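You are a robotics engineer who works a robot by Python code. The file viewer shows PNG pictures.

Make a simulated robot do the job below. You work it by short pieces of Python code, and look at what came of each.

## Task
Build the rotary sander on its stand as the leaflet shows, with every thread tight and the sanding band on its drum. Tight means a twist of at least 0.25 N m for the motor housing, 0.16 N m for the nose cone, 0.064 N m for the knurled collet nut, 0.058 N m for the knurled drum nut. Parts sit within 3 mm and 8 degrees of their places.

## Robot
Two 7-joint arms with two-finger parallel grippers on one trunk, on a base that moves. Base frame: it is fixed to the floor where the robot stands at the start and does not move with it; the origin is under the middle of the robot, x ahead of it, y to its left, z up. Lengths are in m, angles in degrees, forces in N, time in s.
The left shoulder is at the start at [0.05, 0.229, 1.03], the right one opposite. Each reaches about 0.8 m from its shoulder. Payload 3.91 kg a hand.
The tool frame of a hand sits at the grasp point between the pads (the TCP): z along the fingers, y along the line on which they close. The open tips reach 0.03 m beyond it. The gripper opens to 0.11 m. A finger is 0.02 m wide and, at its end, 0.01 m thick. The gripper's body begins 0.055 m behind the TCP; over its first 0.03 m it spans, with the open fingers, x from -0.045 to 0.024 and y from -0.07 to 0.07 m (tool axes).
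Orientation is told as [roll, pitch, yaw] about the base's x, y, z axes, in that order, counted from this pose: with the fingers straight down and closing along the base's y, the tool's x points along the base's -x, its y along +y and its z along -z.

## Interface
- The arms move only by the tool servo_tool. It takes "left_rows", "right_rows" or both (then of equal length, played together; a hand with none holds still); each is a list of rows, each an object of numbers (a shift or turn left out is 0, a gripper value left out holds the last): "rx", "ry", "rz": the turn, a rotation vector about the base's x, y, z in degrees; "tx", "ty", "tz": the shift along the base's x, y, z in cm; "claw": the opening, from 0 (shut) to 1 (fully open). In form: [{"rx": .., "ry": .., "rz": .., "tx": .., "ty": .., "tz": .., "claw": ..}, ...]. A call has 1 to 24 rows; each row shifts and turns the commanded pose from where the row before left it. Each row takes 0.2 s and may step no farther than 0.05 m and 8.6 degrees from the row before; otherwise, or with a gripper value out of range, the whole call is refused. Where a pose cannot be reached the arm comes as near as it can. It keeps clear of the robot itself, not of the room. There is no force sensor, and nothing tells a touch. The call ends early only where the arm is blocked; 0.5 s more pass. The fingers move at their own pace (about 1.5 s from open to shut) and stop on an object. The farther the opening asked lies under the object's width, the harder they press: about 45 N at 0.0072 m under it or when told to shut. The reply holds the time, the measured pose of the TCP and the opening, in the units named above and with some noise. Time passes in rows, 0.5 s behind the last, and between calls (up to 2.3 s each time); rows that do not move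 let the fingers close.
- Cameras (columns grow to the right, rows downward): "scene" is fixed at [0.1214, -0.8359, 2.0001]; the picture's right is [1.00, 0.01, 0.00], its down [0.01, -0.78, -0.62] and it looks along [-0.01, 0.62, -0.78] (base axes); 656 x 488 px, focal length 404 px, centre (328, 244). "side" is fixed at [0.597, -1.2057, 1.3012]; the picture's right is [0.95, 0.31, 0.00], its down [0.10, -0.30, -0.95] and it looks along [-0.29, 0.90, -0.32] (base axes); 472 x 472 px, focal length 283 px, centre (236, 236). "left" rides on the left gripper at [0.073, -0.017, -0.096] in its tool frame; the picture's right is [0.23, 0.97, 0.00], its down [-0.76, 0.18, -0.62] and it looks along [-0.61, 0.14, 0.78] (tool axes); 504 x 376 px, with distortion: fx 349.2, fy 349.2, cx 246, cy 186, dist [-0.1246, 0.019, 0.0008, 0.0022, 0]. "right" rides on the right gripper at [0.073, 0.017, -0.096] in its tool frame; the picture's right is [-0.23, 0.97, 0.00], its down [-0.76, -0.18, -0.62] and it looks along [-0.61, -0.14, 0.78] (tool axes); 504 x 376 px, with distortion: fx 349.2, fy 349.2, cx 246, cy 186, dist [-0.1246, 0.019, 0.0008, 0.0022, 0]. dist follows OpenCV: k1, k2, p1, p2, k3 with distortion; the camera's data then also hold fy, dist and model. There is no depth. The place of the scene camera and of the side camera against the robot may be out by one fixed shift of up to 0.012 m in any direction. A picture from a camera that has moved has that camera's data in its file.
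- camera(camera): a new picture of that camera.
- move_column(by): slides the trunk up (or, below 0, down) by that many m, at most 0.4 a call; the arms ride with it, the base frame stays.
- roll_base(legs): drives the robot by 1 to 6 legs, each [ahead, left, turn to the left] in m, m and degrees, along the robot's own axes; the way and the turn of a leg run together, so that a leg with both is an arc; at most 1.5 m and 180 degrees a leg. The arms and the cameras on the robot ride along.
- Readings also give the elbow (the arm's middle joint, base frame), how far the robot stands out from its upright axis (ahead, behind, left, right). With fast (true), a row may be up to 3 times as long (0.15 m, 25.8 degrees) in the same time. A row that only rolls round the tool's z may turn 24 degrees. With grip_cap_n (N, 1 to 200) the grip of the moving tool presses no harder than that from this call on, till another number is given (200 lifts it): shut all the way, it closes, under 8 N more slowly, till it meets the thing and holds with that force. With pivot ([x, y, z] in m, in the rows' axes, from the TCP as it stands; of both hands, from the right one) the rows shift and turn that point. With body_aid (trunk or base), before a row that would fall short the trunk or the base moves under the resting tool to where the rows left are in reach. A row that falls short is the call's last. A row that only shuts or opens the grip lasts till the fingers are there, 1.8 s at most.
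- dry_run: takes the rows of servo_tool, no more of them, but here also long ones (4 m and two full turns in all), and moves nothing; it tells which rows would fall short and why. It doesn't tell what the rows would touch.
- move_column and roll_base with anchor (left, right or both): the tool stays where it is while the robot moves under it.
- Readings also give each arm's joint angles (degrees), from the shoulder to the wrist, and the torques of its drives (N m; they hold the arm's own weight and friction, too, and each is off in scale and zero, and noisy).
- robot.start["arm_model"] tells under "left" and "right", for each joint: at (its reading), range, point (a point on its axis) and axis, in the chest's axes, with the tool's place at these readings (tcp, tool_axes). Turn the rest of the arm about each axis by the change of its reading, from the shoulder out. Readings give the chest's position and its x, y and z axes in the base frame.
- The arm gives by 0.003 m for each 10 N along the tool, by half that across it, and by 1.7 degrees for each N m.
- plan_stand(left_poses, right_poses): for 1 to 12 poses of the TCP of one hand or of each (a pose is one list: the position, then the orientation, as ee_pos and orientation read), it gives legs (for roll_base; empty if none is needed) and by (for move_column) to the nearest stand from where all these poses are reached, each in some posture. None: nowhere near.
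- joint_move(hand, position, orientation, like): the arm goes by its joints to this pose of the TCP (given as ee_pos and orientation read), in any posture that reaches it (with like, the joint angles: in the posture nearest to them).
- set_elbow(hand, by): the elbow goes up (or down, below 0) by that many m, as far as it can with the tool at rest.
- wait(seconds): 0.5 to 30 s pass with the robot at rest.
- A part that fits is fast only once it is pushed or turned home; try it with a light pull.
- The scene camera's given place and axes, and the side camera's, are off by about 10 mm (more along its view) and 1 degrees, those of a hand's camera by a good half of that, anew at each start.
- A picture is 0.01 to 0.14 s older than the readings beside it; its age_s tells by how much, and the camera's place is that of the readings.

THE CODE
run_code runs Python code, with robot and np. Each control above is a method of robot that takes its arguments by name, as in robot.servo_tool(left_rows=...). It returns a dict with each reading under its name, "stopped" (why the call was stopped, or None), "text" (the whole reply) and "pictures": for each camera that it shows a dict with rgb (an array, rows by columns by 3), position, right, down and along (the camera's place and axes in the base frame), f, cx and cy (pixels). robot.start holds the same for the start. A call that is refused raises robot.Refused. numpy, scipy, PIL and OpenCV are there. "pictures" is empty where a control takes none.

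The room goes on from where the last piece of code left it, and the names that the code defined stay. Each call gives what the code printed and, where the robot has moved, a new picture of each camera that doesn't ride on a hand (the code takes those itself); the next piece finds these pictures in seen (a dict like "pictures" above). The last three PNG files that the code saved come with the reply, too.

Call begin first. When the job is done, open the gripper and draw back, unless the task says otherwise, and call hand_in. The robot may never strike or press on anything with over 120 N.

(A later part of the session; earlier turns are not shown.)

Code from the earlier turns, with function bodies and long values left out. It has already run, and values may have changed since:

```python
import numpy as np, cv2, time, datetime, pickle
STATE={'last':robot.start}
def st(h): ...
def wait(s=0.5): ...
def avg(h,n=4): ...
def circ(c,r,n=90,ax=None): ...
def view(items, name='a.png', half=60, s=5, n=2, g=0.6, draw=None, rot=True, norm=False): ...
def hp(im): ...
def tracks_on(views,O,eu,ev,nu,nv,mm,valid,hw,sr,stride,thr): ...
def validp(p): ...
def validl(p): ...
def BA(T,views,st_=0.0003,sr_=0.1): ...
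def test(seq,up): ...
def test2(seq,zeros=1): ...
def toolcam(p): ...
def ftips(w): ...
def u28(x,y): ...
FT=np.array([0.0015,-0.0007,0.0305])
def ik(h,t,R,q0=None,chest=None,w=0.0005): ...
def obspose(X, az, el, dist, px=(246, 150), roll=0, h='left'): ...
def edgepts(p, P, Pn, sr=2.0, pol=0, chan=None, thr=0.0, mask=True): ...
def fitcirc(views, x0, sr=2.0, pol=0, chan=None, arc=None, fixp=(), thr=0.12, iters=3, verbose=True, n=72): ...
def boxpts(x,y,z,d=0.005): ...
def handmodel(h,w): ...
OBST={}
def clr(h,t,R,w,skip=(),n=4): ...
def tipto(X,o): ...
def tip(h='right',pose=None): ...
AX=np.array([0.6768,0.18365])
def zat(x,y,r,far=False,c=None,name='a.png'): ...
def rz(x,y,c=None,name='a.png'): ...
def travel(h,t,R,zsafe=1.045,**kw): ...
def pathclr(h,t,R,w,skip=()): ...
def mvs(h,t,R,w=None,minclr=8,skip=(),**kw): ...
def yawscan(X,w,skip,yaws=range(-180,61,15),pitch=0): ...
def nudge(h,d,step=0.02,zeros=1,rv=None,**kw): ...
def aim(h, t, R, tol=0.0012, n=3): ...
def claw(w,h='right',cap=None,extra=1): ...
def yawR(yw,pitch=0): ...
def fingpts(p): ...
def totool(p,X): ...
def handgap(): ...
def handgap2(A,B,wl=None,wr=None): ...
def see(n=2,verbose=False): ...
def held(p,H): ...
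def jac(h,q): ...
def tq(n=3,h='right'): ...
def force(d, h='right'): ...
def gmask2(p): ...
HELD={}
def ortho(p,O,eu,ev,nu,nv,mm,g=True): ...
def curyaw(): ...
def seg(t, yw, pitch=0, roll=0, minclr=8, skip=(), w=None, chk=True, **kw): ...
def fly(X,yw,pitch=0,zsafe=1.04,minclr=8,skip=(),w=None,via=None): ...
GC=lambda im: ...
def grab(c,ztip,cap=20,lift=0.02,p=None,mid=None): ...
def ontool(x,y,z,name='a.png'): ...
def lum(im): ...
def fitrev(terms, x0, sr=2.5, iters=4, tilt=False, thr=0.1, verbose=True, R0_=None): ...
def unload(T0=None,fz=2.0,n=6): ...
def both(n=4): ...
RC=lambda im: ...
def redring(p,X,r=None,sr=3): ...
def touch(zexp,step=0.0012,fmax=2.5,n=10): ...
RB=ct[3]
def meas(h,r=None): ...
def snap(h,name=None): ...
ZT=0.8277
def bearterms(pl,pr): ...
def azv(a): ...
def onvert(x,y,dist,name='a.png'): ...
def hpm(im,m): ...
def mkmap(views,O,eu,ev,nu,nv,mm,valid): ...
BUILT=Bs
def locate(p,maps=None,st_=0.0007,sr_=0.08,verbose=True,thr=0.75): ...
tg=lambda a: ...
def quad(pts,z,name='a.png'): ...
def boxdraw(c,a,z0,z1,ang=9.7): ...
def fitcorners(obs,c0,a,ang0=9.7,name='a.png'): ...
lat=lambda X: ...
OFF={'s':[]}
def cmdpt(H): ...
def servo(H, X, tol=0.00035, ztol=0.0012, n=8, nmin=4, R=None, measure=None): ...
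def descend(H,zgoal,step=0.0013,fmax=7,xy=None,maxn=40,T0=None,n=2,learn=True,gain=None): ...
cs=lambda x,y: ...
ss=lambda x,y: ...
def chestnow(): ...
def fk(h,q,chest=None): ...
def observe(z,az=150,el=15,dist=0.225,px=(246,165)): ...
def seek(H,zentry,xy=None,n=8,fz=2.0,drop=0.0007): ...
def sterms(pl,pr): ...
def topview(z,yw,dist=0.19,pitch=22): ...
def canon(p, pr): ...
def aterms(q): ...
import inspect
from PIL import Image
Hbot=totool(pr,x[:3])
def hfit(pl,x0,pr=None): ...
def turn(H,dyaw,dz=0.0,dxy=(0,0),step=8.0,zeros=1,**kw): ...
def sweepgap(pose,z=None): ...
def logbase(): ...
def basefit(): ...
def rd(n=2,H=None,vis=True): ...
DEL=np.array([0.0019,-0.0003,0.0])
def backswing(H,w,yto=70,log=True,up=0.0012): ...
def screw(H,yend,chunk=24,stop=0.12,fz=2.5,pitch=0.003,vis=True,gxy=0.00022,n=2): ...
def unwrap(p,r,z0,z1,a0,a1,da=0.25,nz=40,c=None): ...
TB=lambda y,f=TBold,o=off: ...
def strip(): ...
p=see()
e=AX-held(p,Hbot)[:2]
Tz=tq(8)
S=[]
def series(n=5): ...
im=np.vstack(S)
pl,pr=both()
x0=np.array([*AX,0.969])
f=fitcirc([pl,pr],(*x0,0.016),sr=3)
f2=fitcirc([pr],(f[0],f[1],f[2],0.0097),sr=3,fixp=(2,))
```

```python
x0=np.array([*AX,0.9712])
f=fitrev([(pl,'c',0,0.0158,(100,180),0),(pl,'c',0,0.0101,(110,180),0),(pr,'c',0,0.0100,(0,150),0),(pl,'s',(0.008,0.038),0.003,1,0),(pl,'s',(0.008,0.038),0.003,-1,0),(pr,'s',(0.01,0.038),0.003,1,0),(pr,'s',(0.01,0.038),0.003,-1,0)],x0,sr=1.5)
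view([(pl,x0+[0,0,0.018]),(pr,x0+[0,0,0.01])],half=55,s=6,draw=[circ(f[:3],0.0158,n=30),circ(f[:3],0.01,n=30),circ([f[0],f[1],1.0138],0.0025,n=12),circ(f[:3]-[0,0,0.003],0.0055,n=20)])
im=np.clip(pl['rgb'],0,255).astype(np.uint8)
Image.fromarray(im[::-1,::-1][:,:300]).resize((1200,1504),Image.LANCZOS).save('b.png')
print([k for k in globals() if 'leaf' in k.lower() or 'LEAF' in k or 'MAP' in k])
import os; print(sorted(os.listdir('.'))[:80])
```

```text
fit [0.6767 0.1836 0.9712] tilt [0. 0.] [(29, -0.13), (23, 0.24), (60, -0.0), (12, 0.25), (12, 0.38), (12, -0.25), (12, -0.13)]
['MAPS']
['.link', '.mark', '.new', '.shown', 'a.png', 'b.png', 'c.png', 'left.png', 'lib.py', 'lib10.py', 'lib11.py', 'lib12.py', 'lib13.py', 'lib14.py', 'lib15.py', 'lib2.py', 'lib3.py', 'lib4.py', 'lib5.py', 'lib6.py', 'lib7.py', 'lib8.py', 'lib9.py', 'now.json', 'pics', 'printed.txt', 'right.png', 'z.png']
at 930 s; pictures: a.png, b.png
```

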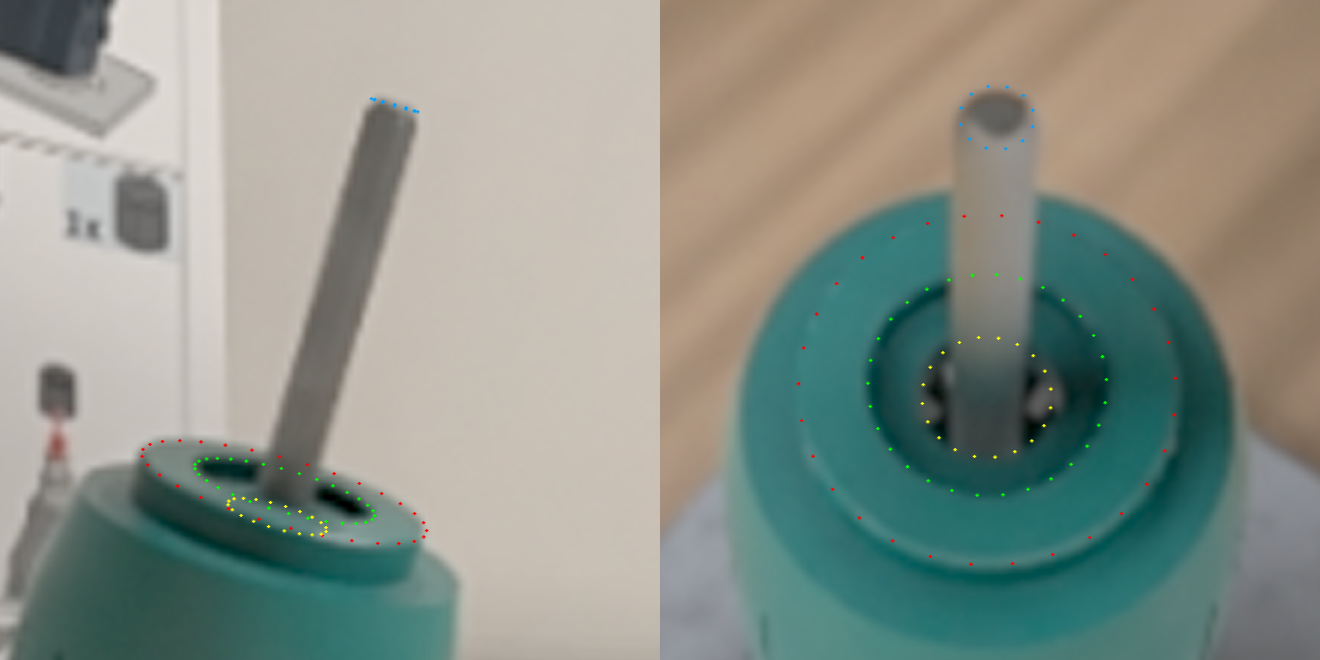

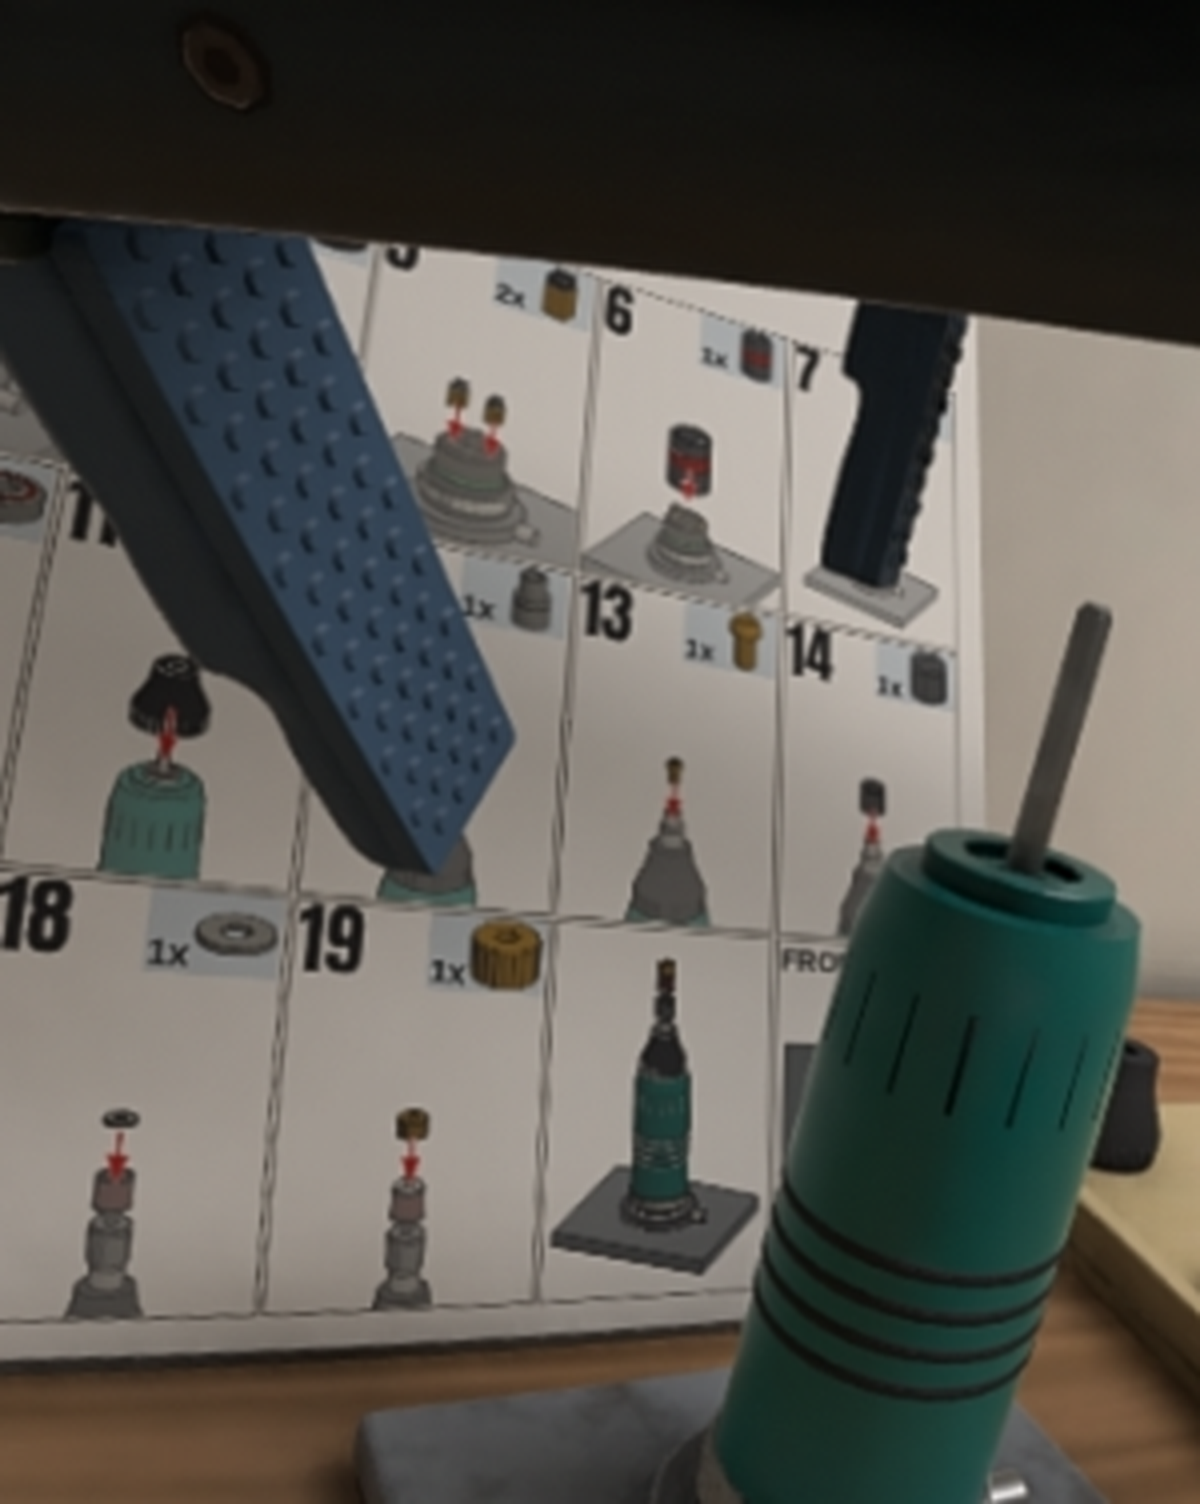

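```python
OBST['stack']=(AX[0],AX[1],0.0255,0.972)
import re
src={}
for i in ['']+list(range(2,16)):
    s=open(f'lib{i}.py').read()
    for m in re.finditer(r'^def (\w+)\(.*?(?=^\S|\Z)',s,flags=re.S|re.M): src[m.group(1)]=m.group(0)
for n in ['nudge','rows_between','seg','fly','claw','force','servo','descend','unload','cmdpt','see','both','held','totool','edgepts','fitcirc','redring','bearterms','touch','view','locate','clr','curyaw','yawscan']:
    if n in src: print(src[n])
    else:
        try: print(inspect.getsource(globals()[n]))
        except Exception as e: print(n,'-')
print(RB,OFF)
```

```text
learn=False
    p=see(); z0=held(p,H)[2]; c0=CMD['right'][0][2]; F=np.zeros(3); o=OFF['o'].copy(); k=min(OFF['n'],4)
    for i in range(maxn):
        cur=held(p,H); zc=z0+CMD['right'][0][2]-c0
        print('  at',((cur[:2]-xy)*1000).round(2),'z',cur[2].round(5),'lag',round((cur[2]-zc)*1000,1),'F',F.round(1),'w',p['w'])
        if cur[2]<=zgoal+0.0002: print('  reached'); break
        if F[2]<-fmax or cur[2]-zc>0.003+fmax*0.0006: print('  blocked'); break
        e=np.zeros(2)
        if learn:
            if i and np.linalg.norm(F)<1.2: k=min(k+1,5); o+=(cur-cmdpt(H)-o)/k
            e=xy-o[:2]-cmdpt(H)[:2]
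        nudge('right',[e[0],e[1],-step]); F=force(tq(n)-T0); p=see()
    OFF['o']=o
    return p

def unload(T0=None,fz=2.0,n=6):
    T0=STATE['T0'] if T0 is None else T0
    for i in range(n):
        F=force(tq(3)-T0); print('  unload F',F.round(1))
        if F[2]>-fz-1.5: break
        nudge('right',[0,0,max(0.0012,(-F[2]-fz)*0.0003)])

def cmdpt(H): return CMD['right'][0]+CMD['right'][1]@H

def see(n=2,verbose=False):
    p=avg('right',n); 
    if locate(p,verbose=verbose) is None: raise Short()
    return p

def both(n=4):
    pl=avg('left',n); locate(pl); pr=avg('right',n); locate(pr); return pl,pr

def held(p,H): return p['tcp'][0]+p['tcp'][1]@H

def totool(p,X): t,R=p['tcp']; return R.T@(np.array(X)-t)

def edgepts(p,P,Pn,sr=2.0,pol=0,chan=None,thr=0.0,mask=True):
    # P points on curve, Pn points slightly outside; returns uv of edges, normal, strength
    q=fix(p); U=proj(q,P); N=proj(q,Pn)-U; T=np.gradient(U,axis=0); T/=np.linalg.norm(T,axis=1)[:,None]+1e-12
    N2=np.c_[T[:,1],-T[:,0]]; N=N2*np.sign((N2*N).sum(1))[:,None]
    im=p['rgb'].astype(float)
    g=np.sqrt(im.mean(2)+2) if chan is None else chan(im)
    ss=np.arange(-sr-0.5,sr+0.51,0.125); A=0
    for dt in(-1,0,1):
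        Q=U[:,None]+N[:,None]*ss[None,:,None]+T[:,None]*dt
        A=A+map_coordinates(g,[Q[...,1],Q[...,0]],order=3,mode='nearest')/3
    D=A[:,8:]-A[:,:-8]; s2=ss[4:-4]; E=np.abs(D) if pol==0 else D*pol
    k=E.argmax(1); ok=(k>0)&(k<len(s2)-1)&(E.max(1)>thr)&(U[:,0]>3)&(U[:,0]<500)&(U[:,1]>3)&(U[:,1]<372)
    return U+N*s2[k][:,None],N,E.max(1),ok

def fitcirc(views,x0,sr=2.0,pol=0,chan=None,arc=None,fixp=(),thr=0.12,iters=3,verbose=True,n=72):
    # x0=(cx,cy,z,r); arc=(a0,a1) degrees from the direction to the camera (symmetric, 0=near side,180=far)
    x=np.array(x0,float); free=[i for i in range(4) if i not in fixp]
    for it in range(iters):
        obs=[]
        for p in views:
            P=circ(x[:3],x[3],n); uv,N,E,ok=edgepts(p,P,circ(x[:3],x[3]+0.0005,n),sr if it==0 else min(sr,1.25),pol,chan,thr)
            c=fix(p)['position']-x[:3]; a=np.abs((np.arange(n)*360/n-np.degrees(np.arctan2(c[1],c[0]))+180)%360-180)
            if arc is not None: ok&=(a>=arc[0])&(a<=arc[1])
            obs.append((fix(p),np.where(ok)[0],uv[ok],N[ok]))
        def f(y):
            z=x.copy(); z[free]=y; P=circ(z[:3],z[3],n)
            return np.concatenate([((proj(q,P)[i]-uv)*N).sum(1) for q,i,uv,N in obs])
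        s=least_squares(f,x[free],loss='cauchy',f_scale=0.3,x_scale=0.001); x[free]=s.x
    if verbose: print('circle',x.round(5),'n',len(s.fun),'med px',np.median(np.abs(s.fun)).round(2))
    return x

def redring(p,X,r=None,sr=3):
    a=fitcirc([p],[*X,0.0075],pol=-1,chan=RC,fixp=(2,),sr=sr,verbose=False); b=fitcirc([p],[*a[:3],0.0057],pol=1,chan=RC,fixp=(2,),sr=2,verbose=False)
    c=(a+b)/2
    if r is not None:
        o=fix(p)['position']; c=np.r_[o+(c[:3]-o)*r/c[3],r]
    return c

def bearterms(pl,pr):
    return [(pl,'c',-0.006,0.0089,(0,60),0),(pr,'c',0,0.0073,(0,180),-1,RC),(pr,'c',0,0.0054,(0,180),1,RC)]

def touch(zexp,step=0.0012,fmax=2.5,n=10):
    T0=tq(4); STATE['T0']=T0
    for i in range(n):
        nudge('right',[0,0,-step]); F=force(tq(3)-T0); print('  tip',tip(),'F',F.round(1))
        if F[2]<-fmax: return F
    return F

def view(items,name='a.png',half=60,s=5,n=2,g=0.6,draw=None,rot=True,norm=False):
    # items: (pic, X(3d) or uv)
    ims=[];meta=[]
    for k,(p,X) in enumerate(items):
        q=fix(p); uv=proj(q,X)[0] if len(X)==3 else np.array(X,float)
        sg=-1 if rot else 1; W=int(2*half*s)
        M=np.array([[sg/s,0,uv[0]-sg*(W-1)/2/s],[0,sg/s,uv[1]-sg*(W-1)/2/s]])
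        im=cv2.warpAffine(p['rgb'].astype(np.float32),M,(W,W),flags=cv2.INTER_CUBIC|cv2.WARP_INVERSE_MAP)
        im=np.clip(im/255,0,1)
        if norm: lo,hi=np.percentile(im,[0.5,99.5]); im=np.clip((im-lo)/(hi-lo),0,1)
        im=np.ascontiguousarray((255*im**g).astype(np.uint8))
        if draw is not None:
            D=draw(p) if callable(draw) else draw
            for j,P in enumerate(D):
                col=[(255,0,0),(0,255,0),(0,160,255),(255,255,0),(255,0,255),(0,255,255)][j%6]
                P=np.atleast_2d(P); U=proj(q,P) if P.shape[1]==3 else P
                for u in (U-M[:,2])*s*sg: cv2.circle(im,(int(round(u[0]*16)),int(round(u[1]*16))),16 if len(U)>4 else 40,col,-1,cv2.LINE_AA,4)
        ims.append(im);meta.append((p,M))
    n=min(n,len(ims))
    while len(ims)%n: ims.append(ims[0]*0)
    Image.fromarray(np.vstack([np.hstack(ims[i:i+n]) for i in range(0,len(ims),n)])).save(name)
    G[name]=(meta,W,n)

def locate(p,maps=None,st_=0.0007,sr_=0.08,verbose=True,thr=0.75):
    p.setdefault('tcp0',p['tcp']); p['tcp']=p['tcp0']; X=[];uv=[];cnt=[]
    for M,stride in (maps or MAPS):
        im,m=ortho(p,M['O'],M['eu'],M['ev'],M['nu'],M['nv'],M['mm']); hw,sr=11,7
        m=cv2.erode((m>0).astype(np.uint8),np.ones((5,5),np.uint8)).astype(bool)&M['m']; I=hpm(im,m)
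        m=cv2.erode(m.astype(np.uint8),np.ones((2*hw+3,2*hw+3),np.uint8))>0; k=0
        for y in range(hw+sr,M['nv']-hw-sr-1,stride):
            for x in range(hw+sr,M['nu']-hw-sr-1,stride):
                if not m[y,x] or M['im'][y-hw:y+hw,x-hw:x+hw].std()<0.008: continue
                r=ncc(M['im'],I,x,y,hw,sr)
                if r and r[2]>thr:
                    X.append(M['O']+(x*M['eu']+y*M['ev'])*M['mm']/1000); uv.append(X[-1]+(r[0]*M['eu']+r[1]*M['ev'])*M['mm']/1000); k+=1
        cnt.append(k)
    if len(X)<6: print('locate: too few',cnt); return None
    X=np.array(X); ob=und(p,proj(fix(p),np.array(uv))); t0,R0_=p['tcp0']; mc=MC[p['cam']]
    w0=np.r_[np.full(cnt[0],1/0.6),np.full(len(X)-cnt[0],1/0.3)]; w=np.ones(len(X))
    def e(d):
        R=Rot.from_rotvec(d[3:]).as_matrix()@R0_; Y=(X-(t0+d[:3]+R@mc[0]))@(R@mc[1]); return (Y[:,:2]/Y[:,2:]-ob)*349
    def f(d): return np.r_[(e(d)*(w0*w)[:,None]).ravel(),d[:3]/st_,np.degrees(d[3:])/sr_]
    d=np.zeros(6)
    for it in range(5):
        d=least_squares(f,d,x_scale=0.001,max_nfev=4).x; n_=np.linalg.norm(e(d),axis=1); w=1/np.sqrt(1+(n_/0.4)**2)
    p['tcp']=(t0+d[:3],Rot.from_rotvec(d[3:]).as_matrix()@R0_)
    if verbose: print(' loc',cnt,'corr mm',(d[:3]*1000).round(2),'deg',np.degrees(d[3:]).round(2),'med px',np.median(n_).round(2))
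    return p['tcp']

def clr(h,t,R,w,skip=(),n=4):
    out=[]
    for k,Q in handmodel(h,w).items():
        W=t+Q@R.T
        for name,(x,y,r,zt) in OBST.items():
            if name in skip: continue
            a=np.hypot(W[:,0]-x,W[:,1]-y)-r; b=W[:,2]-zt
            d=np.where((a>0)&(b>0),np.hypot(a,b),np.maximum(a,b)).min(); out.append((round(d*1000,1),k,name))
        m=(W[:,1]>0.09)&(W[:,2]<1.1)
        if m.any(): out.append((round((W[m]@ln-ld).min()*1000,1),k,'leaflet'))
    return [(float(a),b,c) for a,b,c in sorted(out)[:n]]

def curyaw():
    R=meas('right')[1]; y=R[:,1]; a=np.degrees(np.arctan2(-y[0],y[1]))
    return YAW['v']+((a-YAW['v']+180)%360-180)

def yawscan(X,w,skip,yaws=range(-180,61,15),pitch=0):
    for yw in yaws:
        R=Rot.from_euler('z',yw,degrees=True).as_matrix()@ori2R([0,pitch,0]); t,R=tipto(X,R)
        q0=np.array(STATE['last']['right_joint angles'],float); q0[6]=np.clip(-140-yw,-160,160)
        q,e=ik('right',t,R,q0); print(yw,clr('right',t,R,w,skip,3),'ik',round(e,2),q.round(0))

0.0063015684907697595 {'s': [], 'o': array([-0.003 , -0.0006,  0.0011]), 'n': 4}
at 930 s; pictures: none, as the robot has not moved
```

```python
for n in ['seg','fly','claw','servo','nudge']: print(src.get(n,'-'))
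c=OBST['bearA']; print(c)
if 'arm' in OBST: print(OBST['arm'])
yawscan([c[0],c[1],ZT+0.002],0.032,('bearA',),yaws=range(-240,-119,30))
```

```text
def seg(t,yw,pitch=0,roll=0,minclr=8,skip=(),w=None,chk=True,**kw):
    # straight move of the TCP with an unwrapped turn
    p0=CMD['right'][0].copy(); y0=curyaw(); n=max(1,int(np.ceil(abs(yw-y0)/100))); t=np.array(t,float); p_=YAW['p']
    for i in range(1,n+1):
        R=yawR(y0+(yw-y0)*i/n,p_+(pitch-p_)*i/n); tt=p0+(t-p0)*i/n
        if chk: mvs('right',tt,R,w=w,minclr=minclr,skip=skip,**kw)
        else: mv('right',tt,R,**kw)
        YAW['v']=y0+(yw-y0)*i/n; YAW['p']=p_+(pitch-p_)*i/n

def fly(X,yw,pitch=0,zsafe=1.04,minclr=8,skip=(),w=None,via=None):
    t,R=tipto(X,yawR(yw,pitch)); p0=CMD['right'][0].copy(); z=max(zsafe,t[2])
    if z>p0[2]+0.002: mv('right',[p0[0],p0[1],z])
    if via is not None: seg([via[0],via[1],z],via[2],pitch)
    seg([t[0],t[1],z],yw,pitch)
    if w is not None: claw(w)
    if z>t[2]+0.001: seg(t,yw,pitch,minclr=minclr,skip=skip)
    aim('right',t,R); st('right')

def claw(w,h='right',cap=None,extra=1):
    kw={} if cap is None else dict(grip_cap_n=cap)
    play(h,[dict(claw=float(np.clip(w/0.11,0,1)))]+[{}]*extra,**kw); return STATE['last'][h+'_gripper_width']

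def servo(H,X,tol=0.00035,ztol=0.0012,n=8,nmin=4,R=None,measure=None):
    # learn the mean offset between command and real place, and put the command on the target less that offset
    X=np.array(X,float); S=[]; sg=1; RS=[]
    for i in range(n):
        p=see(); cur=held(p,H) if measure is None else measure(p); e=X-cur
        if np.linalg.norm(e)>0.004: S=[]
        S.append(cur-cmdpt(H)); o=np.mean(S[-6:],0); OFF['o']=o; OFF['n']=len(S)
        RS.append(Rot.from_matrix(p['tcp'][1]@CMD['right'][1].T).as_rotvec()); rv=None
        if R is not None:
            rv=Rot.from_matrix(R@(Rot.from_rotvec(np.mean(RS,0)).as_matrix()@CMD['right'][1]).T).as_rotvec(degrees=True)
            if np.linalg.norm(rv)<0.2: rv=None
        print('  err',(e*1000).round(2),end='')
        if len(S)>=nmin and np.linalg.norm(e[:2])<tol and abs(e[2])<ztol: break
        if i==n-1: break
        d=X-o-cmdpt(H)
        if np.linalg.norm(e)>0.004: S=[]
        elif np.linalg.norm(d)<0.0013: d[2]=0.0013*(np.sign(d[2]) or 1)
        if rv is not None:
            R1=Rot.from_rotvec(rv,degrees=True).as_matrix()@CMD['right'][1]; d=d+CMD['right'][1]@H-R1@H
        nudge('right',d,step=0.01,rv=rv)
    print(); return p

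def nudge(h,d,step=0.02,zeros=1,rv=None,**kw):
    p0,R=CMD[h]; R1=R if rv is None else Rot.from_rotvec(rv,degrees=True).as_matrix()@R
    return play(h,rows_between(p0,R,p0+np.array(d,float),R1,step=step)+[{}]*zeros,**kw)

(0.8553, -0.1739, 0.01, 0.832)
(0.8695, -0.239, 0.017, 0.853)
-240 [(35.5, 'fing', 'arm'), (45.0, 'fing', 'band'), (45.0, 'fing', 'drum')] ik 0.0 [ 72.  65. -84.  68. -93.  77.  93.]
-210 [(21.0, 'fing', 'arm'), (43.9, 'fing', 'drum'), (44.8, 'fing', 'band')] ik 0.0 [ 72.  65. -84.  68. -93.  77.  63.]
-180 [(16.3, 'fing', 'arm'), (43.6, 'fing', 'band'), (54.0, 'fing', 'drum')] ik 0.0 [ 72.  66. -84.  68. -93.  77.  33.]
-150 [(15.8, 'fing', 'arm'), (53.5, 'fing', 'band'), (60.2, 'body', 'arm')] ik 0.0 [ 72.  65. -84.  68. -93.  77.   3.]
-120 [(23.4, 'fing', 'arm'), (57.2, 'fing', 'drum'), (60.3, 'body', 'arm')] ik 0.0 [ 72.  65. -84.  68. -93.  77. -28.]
at 930 s; pictures: none, as the robot has not moved
```

```python
fly([c[0],c[1],0.852],-210,zsafe=1.07,w=0.032,skip=('bearA',))
p=avg('right',4)
X=redring(p,[c[0],c[1],ZT+0.006]); X2=redring(p,X[:3],r=RB); print(X,X2)
view([(p,X[:3])],half=90,s=5,draw=[circ(X[:3],0.0095,n=24)])
```

```text
right t 938.3 pos [ 0.8554 -0.1741  0.8818] ori [0.1, 0.0, 149.7] w 0.0328 err mm [0. 0. 0.] deg [-0.1  0.1 -0.3] q [77.3, 66.4, -87.4, 69.6, -91.6, 79.8, 63.5]
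[ 0.8558 -0.1724  0.8337  0.0063] [ 0.8561 -0.1728  0.8347  0.0063]
at 938 s; pictures: scene, side, a.png
```

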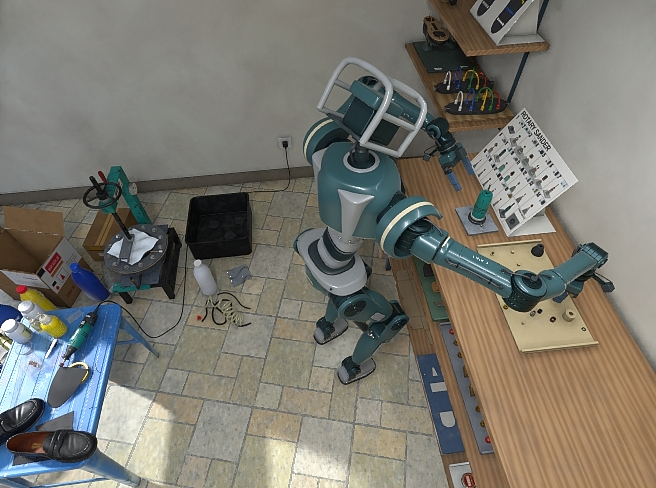

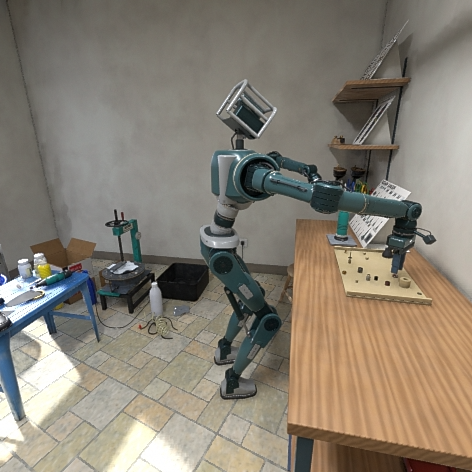

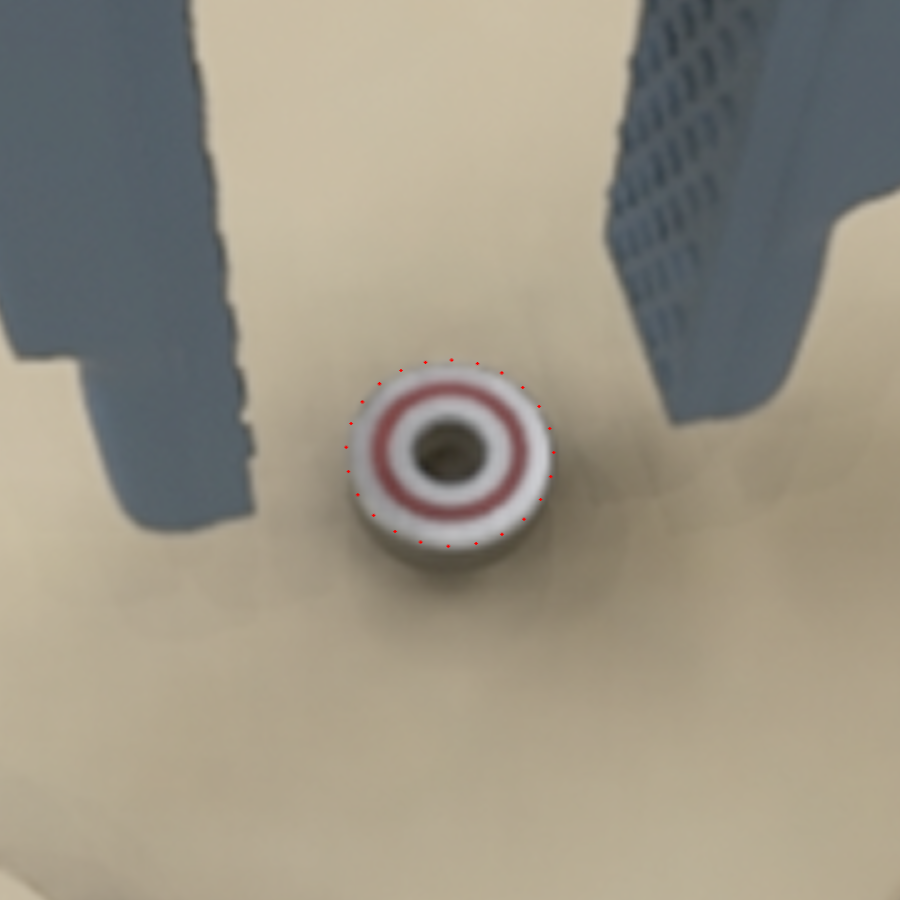

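```python
p0=grab(X[:2],ZT+0.0024,p=p)
X=redring(p0,[X[0],X[1],ZT+0.006]); print('bearing rel tip',(totool(p0,X[:3])-FT)*1000, 'size-based',(totool(p0,redring(p0,X[:3],r=RB)[:3])-FT)*1000)
d=totool(p0,X[:3])-FT
if abs(d[1])>0.0009 or abs(d[0])>0.002: nudge('right',meas('right')[1]@np.array([d[0],d[1],0]))
T0=tq(3)
claw(0.0,cap=20,extra=2); print(force(tq()-T0)); st('right')
nudge('right',[0,0,0.02],step=0.007)
p=avg('right',3)
Xh=redring(p,held(p,FT-np.array([0,0,0.0036])),r=RB); print((totool(p,Xh[:3])-FT)*1000)
view([(p0,X[:3]),(p,Xh[:3])],half=65,s=5)
```

```text
tip [ 0.8545 -0.1725  0.8304]
bearing rel tip [ 1.4071  0.3002 -3.3222] size-based [ 1.4915  0.3274 -3.4755]
[-0.145   0.0765 -0.2394]
right t 943.5 pos [ 0.8539 -0.1729  0.8612] ori [-0.3, -0.3, 149.8] w 0.0177 err mm [-1.6 -1.3  0.5] deg [ 0.4  0.1 -0.2] q [74.9, 65.7, -87.7, 68.8, -91.3, 76.9, 63.3]
[ 2.0221  0.4577 -4.3742]
at 945 s; pictures: scene, side, a.png
```

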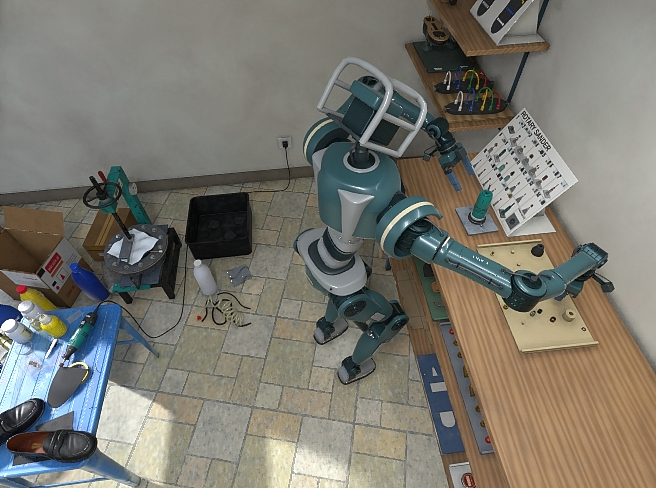

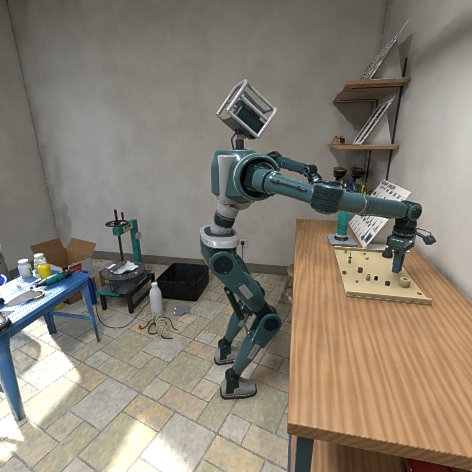

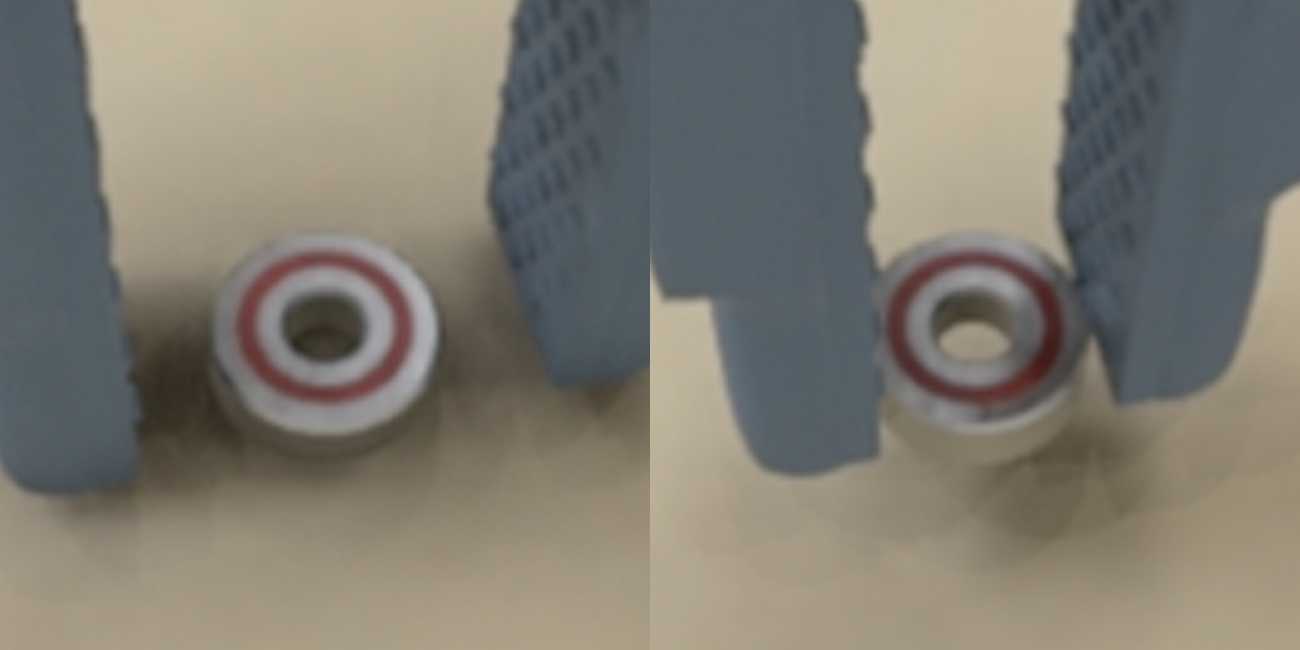

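```python
del OBST['bearA']
H=totool(p,redring(p,held(p,FT-np.array([0,0,0.0034])))[:3]); print(H*1000)
HELD['right']=[(H,0.011,-0.007,0.001)]
observe(1.0,el=12,dist=0.225)
fly([AX[0],AX[1],1.027],-210,zsafe=1.07,minclr=3)
print(handgap())
pl,pr=both()
x0=held(pr,H)
x=fitrev(bearterms(pl,pr),x0,sr=3); xt=fitrev(bearterms(pl,pr),x,sr=1.5,tilt=True)
print(x0,(totool(pr,x[:3])-FT)*1000)
view([(pl,x[:3]-[0,0,0.008]),(pr,x[:3])],half=50,s=6,draw=[circ(x[:3],0.0092,n=24),circ(x[:3]-[0,0,0.006],0.0089,n=24),circ([*AX,1.0138],0.0025,n=12)])
```

```text
[ 2.9852 -0.3959 27.0898]
left t 945.5 pos [0.5904 0.2426 1.0309] ori [-8.8, -43.9, -30.1] w 0.1101 err mm [0. 0. 0.] deg [ 0.1 -0.  -0. ] q [95.2, 35.0, -94.3, 107.3, -85.8, 42.9, -171.7]
right t 951.9 pos [0.6753 0.1845 1.0584] ori [0.0, -0.1, 149.9] w 0.0177 err mm [0. 0. 0.] deg [ 0.1  0.1 -0.1] q [97.8, 25.9, -83.1, 82.5, -84.2, 101.2, 117.9]
67.5
 loc [0, 137] corr mm [0.53 0.94 0.33] deg [ 0.05 -0.06  0.09] med px 0.11
 loc [58, 31] corr mm [-1.96 -1.16 -0.54] deg [ 0.01  0.06 -0.08] med px 0.18
fit [0.6758 0.1823 1.0305] tilt [0. 0.] [(24, -0.01), (72, 0.13), (72, -0.24)]
fit [0.6758 0.1823 1.0305] tilt [-0.2  0.1] [(24, -0.0), (72, 0.13), (72, -0.25)]
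[0.6762 0.182  1.0313] [ 1.0711  0.2283 -2.5634]
at 952 s; pictures: scene, side, a.png
```

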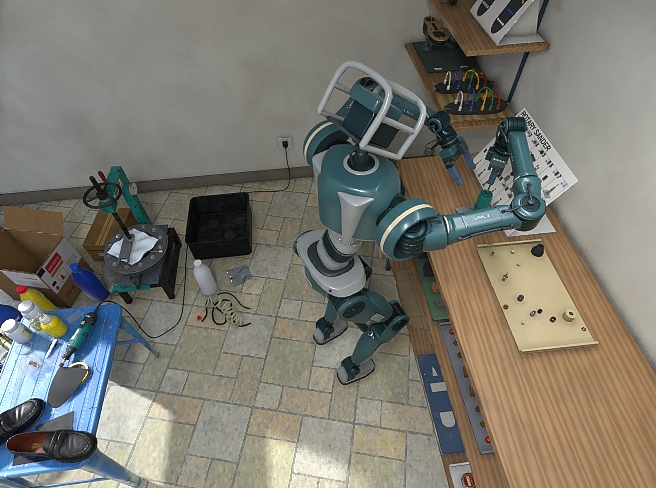

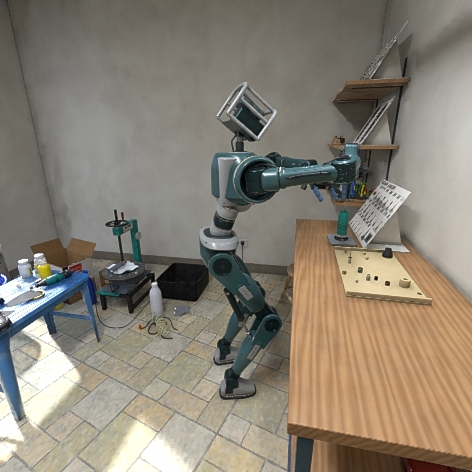

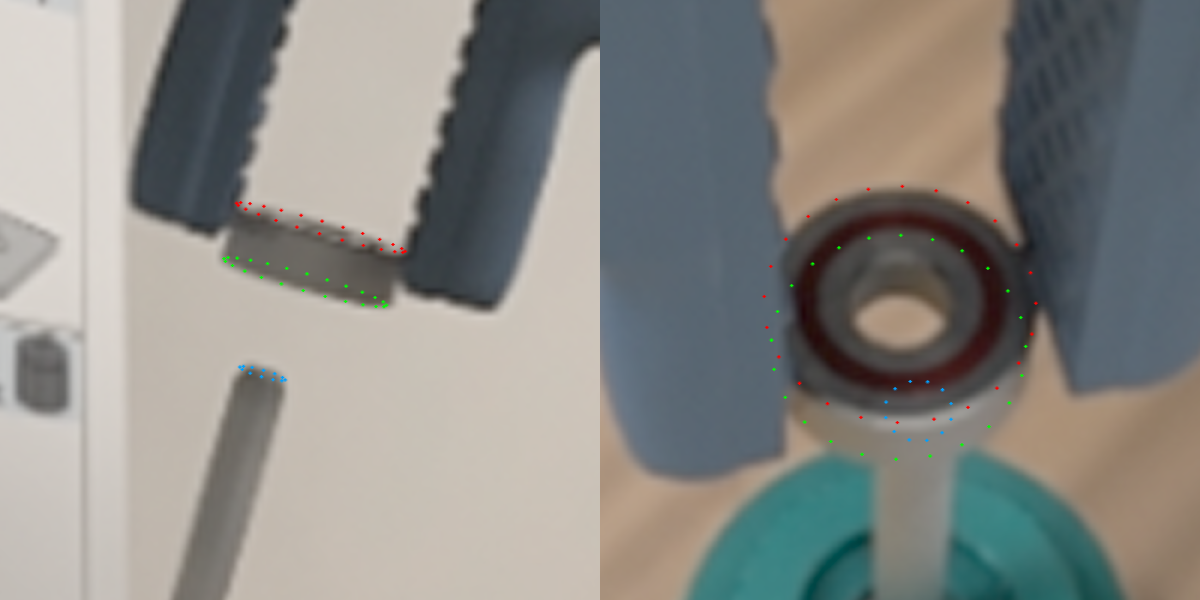

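```python
Hb=totool(pr,x[:3]-[0,0,0.006])
SX=np.array([0.6766,0.18367])
servo(Hb,[*SX,1.0168],R=yawR(-210),n=7)
T0=tq(4); STATE['T0']=T0
p=descend(Hb,1.006,step=0.0013,fmax=3,xy=SX,T0=T0)
pl,pr=both(2); x=held(pr,Hb)
view([(pl,x),(pr,x)],half=50,s=6)
```

```text
err [ 0.77  1.4  -7.68]  err [ 0.18 -0.34 -0.14]  err [-0.81 -0.42  1.05]  err [ 0.11 -0.37  0.37]  err [ 0.08 -0.27  1.  ]
  at [-0.38  0.35] z 1.01562 lag -0.0 F [0. 0. 0.] w 0.0177
  at [-1.23 -0.09] z 1.01413 lag -0.2 F [ 0.   0.1 -0.2] w 0.0177
  at [-0.39 -0.98] z 1.01203 lag -1.0 F [ 0.3  0.  -0.2] w 0.0177
  at [-0.39 -1.03] z 1.01102 lag -0.7 F [ 0.3  0.1 -0.6] w 0.0177
  at [ 0.57 -1.03] z 1.00995 lag -0.5 F [ 0.3 -0.  -0.5] w 0.0177
  at [ 0.66 -0.  ] z 1.00883 lag -0.3 F [ 0.2  0.2 -0.5] w 0.0177
  at [-0.33 -0.07] z 1.00785 lag 0.0 F [ 0.   0.  -0.3] w 0.0177
  at [-0.32  0.06] z 1.00646 lag -0.1 F [ 0.2  0.2 -0.5] w 0.0177
  at [-0.38  0.12] z 1.00505 lag -0.2 F [ 0.2  0.2 -0.6] w 0.0177
  reached
 loc [0, 138] corr mm [0.54 0.99 0.19] deg [ 0.04 -0.05  0.09] med px 0.12
 loc [67, 14] corr mm [-2.11 -0.38  0.33] deg [-0.01  0.06 -0.  ] med px 0.17
at 964 s; pictures: scene, side, a.png
```

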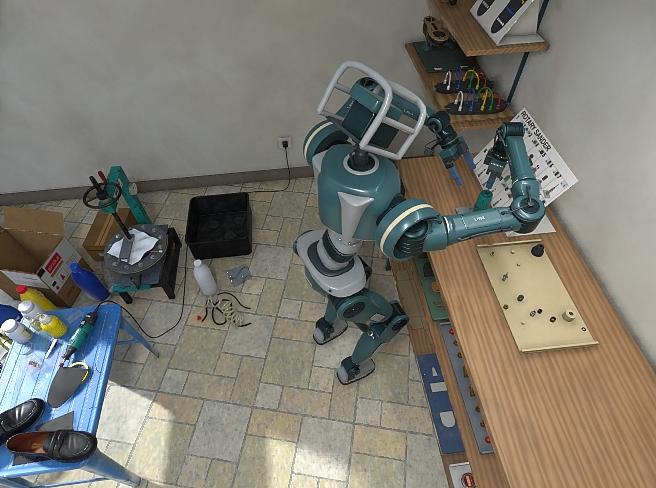

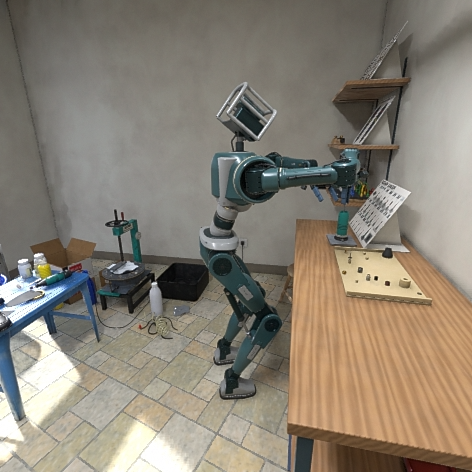

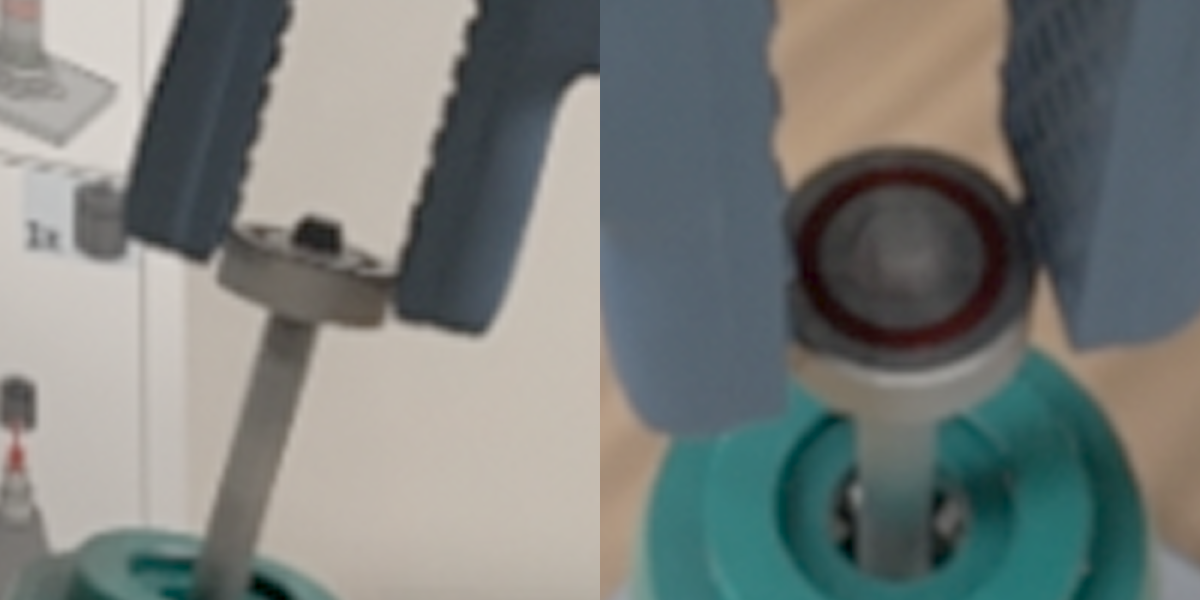

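```python
p=descend(Hb,0.9765,step=0.004,fmax=4,xy=SX,T0=T0)
T0=tq(4); STATE['T0']=T0
p=descend(Hb,0.964,step=0.0013,fmax=6,xy=AX,T0=T0)
pl,pr=both(3); x=held(pr,Hb); print(x,tip(pose=pr['tcp']))
view([(pl,x),(pr,x)],half=50,s=6)
```

```text
at [-0.41  0.12] z 1.00503 lag 0.0 F [0. 0. 0.] w 0.0177
  at [-0.46  0.04] z 1.00096 lag -0.1 F [ 0.1  0.  -0.2] w 0.0177
  at [-0.47 -0.3 ] z 0.99599 lag -1.0 F [ 0.1  0.1 -0.1] w 0.0177
  at [-0.46 -0.17] z 0.99216 lag -0.9 F [ 0.2  0.2 -0.4] w 0.0177
  at [-0.34 -0.1 ] z 0.98913 lag 0.1 F [ 0.1  0.1 -0.1] w 0.0177
  at [-0.39 -0.09] z 0.98393 lag -1.1 F [0.2 0.2 0. ] w 0.0177
  at [ 0.49 -1.07] z 0.98087 lag -0.2 F [ 0.3 -0.2  0.3] w 0.0177
  at [ 0.6  -0.82] z 0.97702 lag -0.0 F [ 0.3 -0.1 -0.2] w 0.0177
  at [-0.32  0.12] z 0.97379 lag 0.8 F [0.1 0.2 0.2] w 0.0177
  reached
  at [-0.48  0.05] z 0.97386 lag 0.0 F [0. 0. 0.] w 0.0177
  at [-0.52  0.1 ] z 0.97243 lag -0.1 F [ 0.2  0.2 -0.8] w 0.0177
  at [0.38 0.11] z 0.97149 lag 0.2 F [0.2 0.2 0.1] w 0.0177
  at [0.16 0.01] z 0.96944 lag -0.5 F [ 0.5 -0.1  0.1] w 0.0177
  at [0.2  0.01] z 0.96938 lag 0.7 F [ 0.  -0.2 -2.6] w 0.0177
  at [0.31 0.01] z 0.96941 lag 2.1 F [-1.3  0.  -7. ] w 0.0177
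  blocked
 loc [0, 134] corr mm [0.53 1.02 0.15] deg [ 0.04 -0.06  0.08] med px 0.11
 loc [84, 23] corr mm [-1.95  0.03  0.17] deg [-0.    0.07  0.01] med px 0.17
[0.6771 0.1836 0.9695] [0.6763 0.1844 0.9729]
at 979 s; pictures: scene, side, a.png
```

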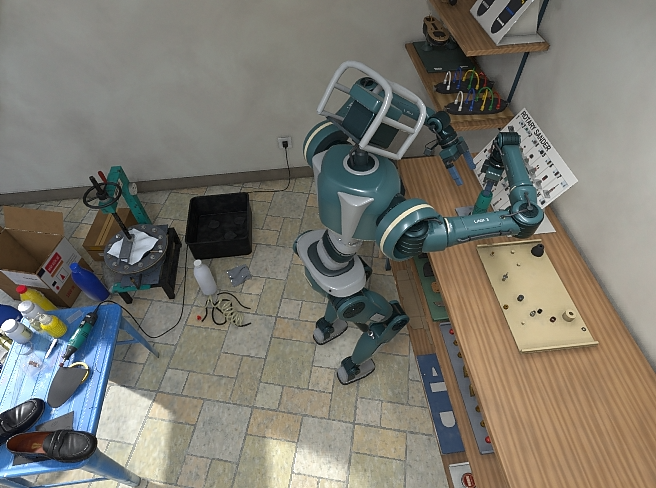

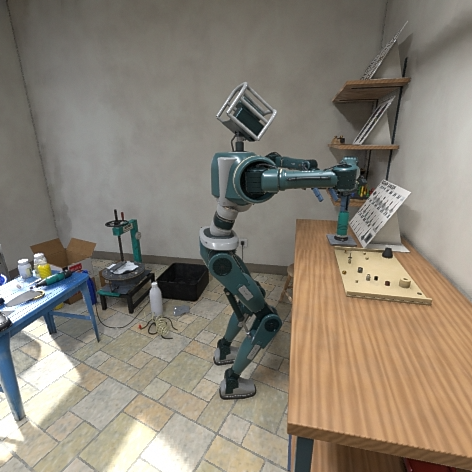

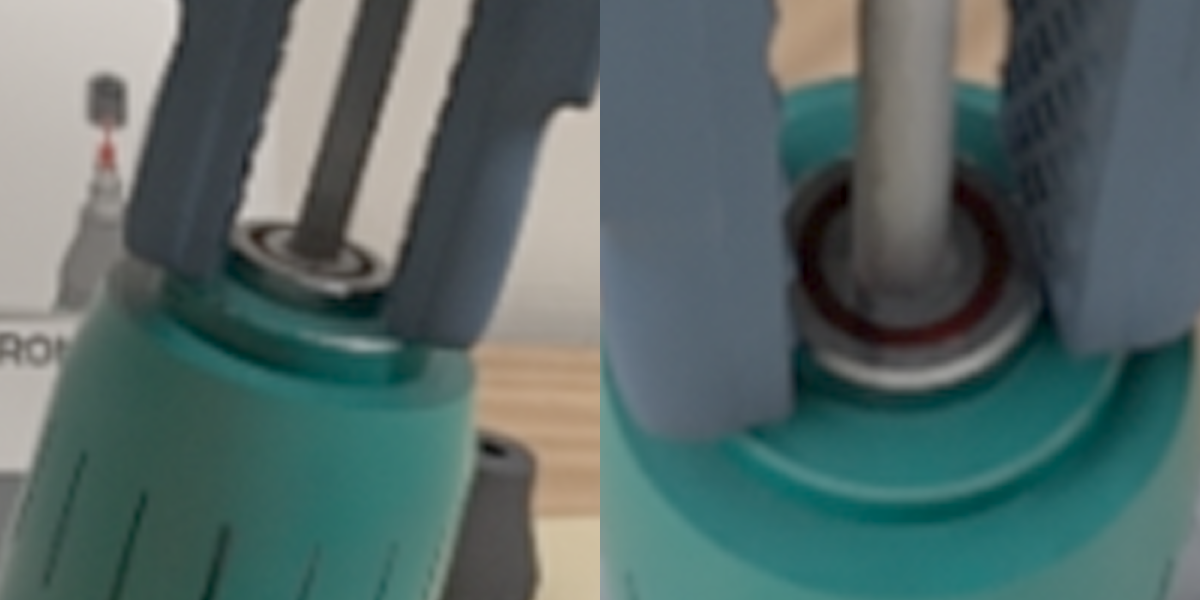

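```python
unload(fz=0.5)
claw(0.034,extra=1); HELD['right']=[]
nudge('right',[0,0,0.03],step=0.015); nudge('right',[0,0,0.025],step=0.015)
pl,pr=both(3)
x=fitrev([(pl,'c',0,0.0073,(0,180),-1,RC),(pr,'c',0,0.0073,(0,150),-1,RC),(pr,'c',0,0.0054,(0,140),1,RC)],[*AX,0.9754],sr=2)
view([(pl,x[:3]),(pr,x[:3])],half=50,s=6,name='b.png')
BUILT[:]=[(0.033,0.8333,0.8433),(0.026,0.849,0.857),(0.025,0.85,0.966),(0.0165,0.96,0.976),(0.004,0.96,1.015)]
c=OBST['nose']; print(c)
yawscan([c[0],c[1],ZT+0.003],0.056,('nose',),yaws=range(-240,-119,30))
```

```text
unload F [-1.2  0.1 -6.6]
  unload F [-0.7 -0.2 -2.8]
  unload F [-0.1 -0.1  0.3]
 loc [0, 137] corr mm [0.59 1.03 0.17] deg [ 0.04 -0.05  0.09] med px 0.11
 loc [57, 37] corr mm [-1.5  0.1  0. ] deg [ 0.07  0.05 -0.01] med px 0.19
fit [0.6765 0.1837 0.9748] tilt [0. 0.] [(55, -0.18), (60, -0.01), (56, -0.0)]
(0.853, 0.0205, 0.022, 0.872)
-240 [(45.8, 'fing', 'peg3'), (46.5, 'fing', 'peg2'), (81.4, 'body', 'peg3')] ik 0.0 [ 80.  41. -90.  59. -94.  80. 109.]
-210 [(47.1, 'fing', 'peg2'), (64.5, 'fing', 'peg3'), (81.4, 'body', 'peg2')] ik 0.0 [ 80.  41. -90.  60. -94.  80.  79.]
-180 [(63.0, 'fing', 'peg2'), (73.7, 'fing', 'peg3'), (90.4, 'body', 'peg2')] ik 0.0 [ 80.  41. -90.  60. -94.  80.  49.]
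-150 [(56.4, 'fing', 'peg3'), (80.3, 'fing', 'peg2'), (87.4, 'body', 'peg3')] ik 0.0 [ 80.  41. -90.  59. -94.  80.  19.]
-120 [(-86.5, 'cam', 'leaflet'), (41.0, 'fing', 'peg3'), (68.9, 'fing', 'peg2')] ik 0.0 [ 80.  41. -90.  59. -93.  80. -11.]
at 986 s; pictures: scene, side, b.png
```

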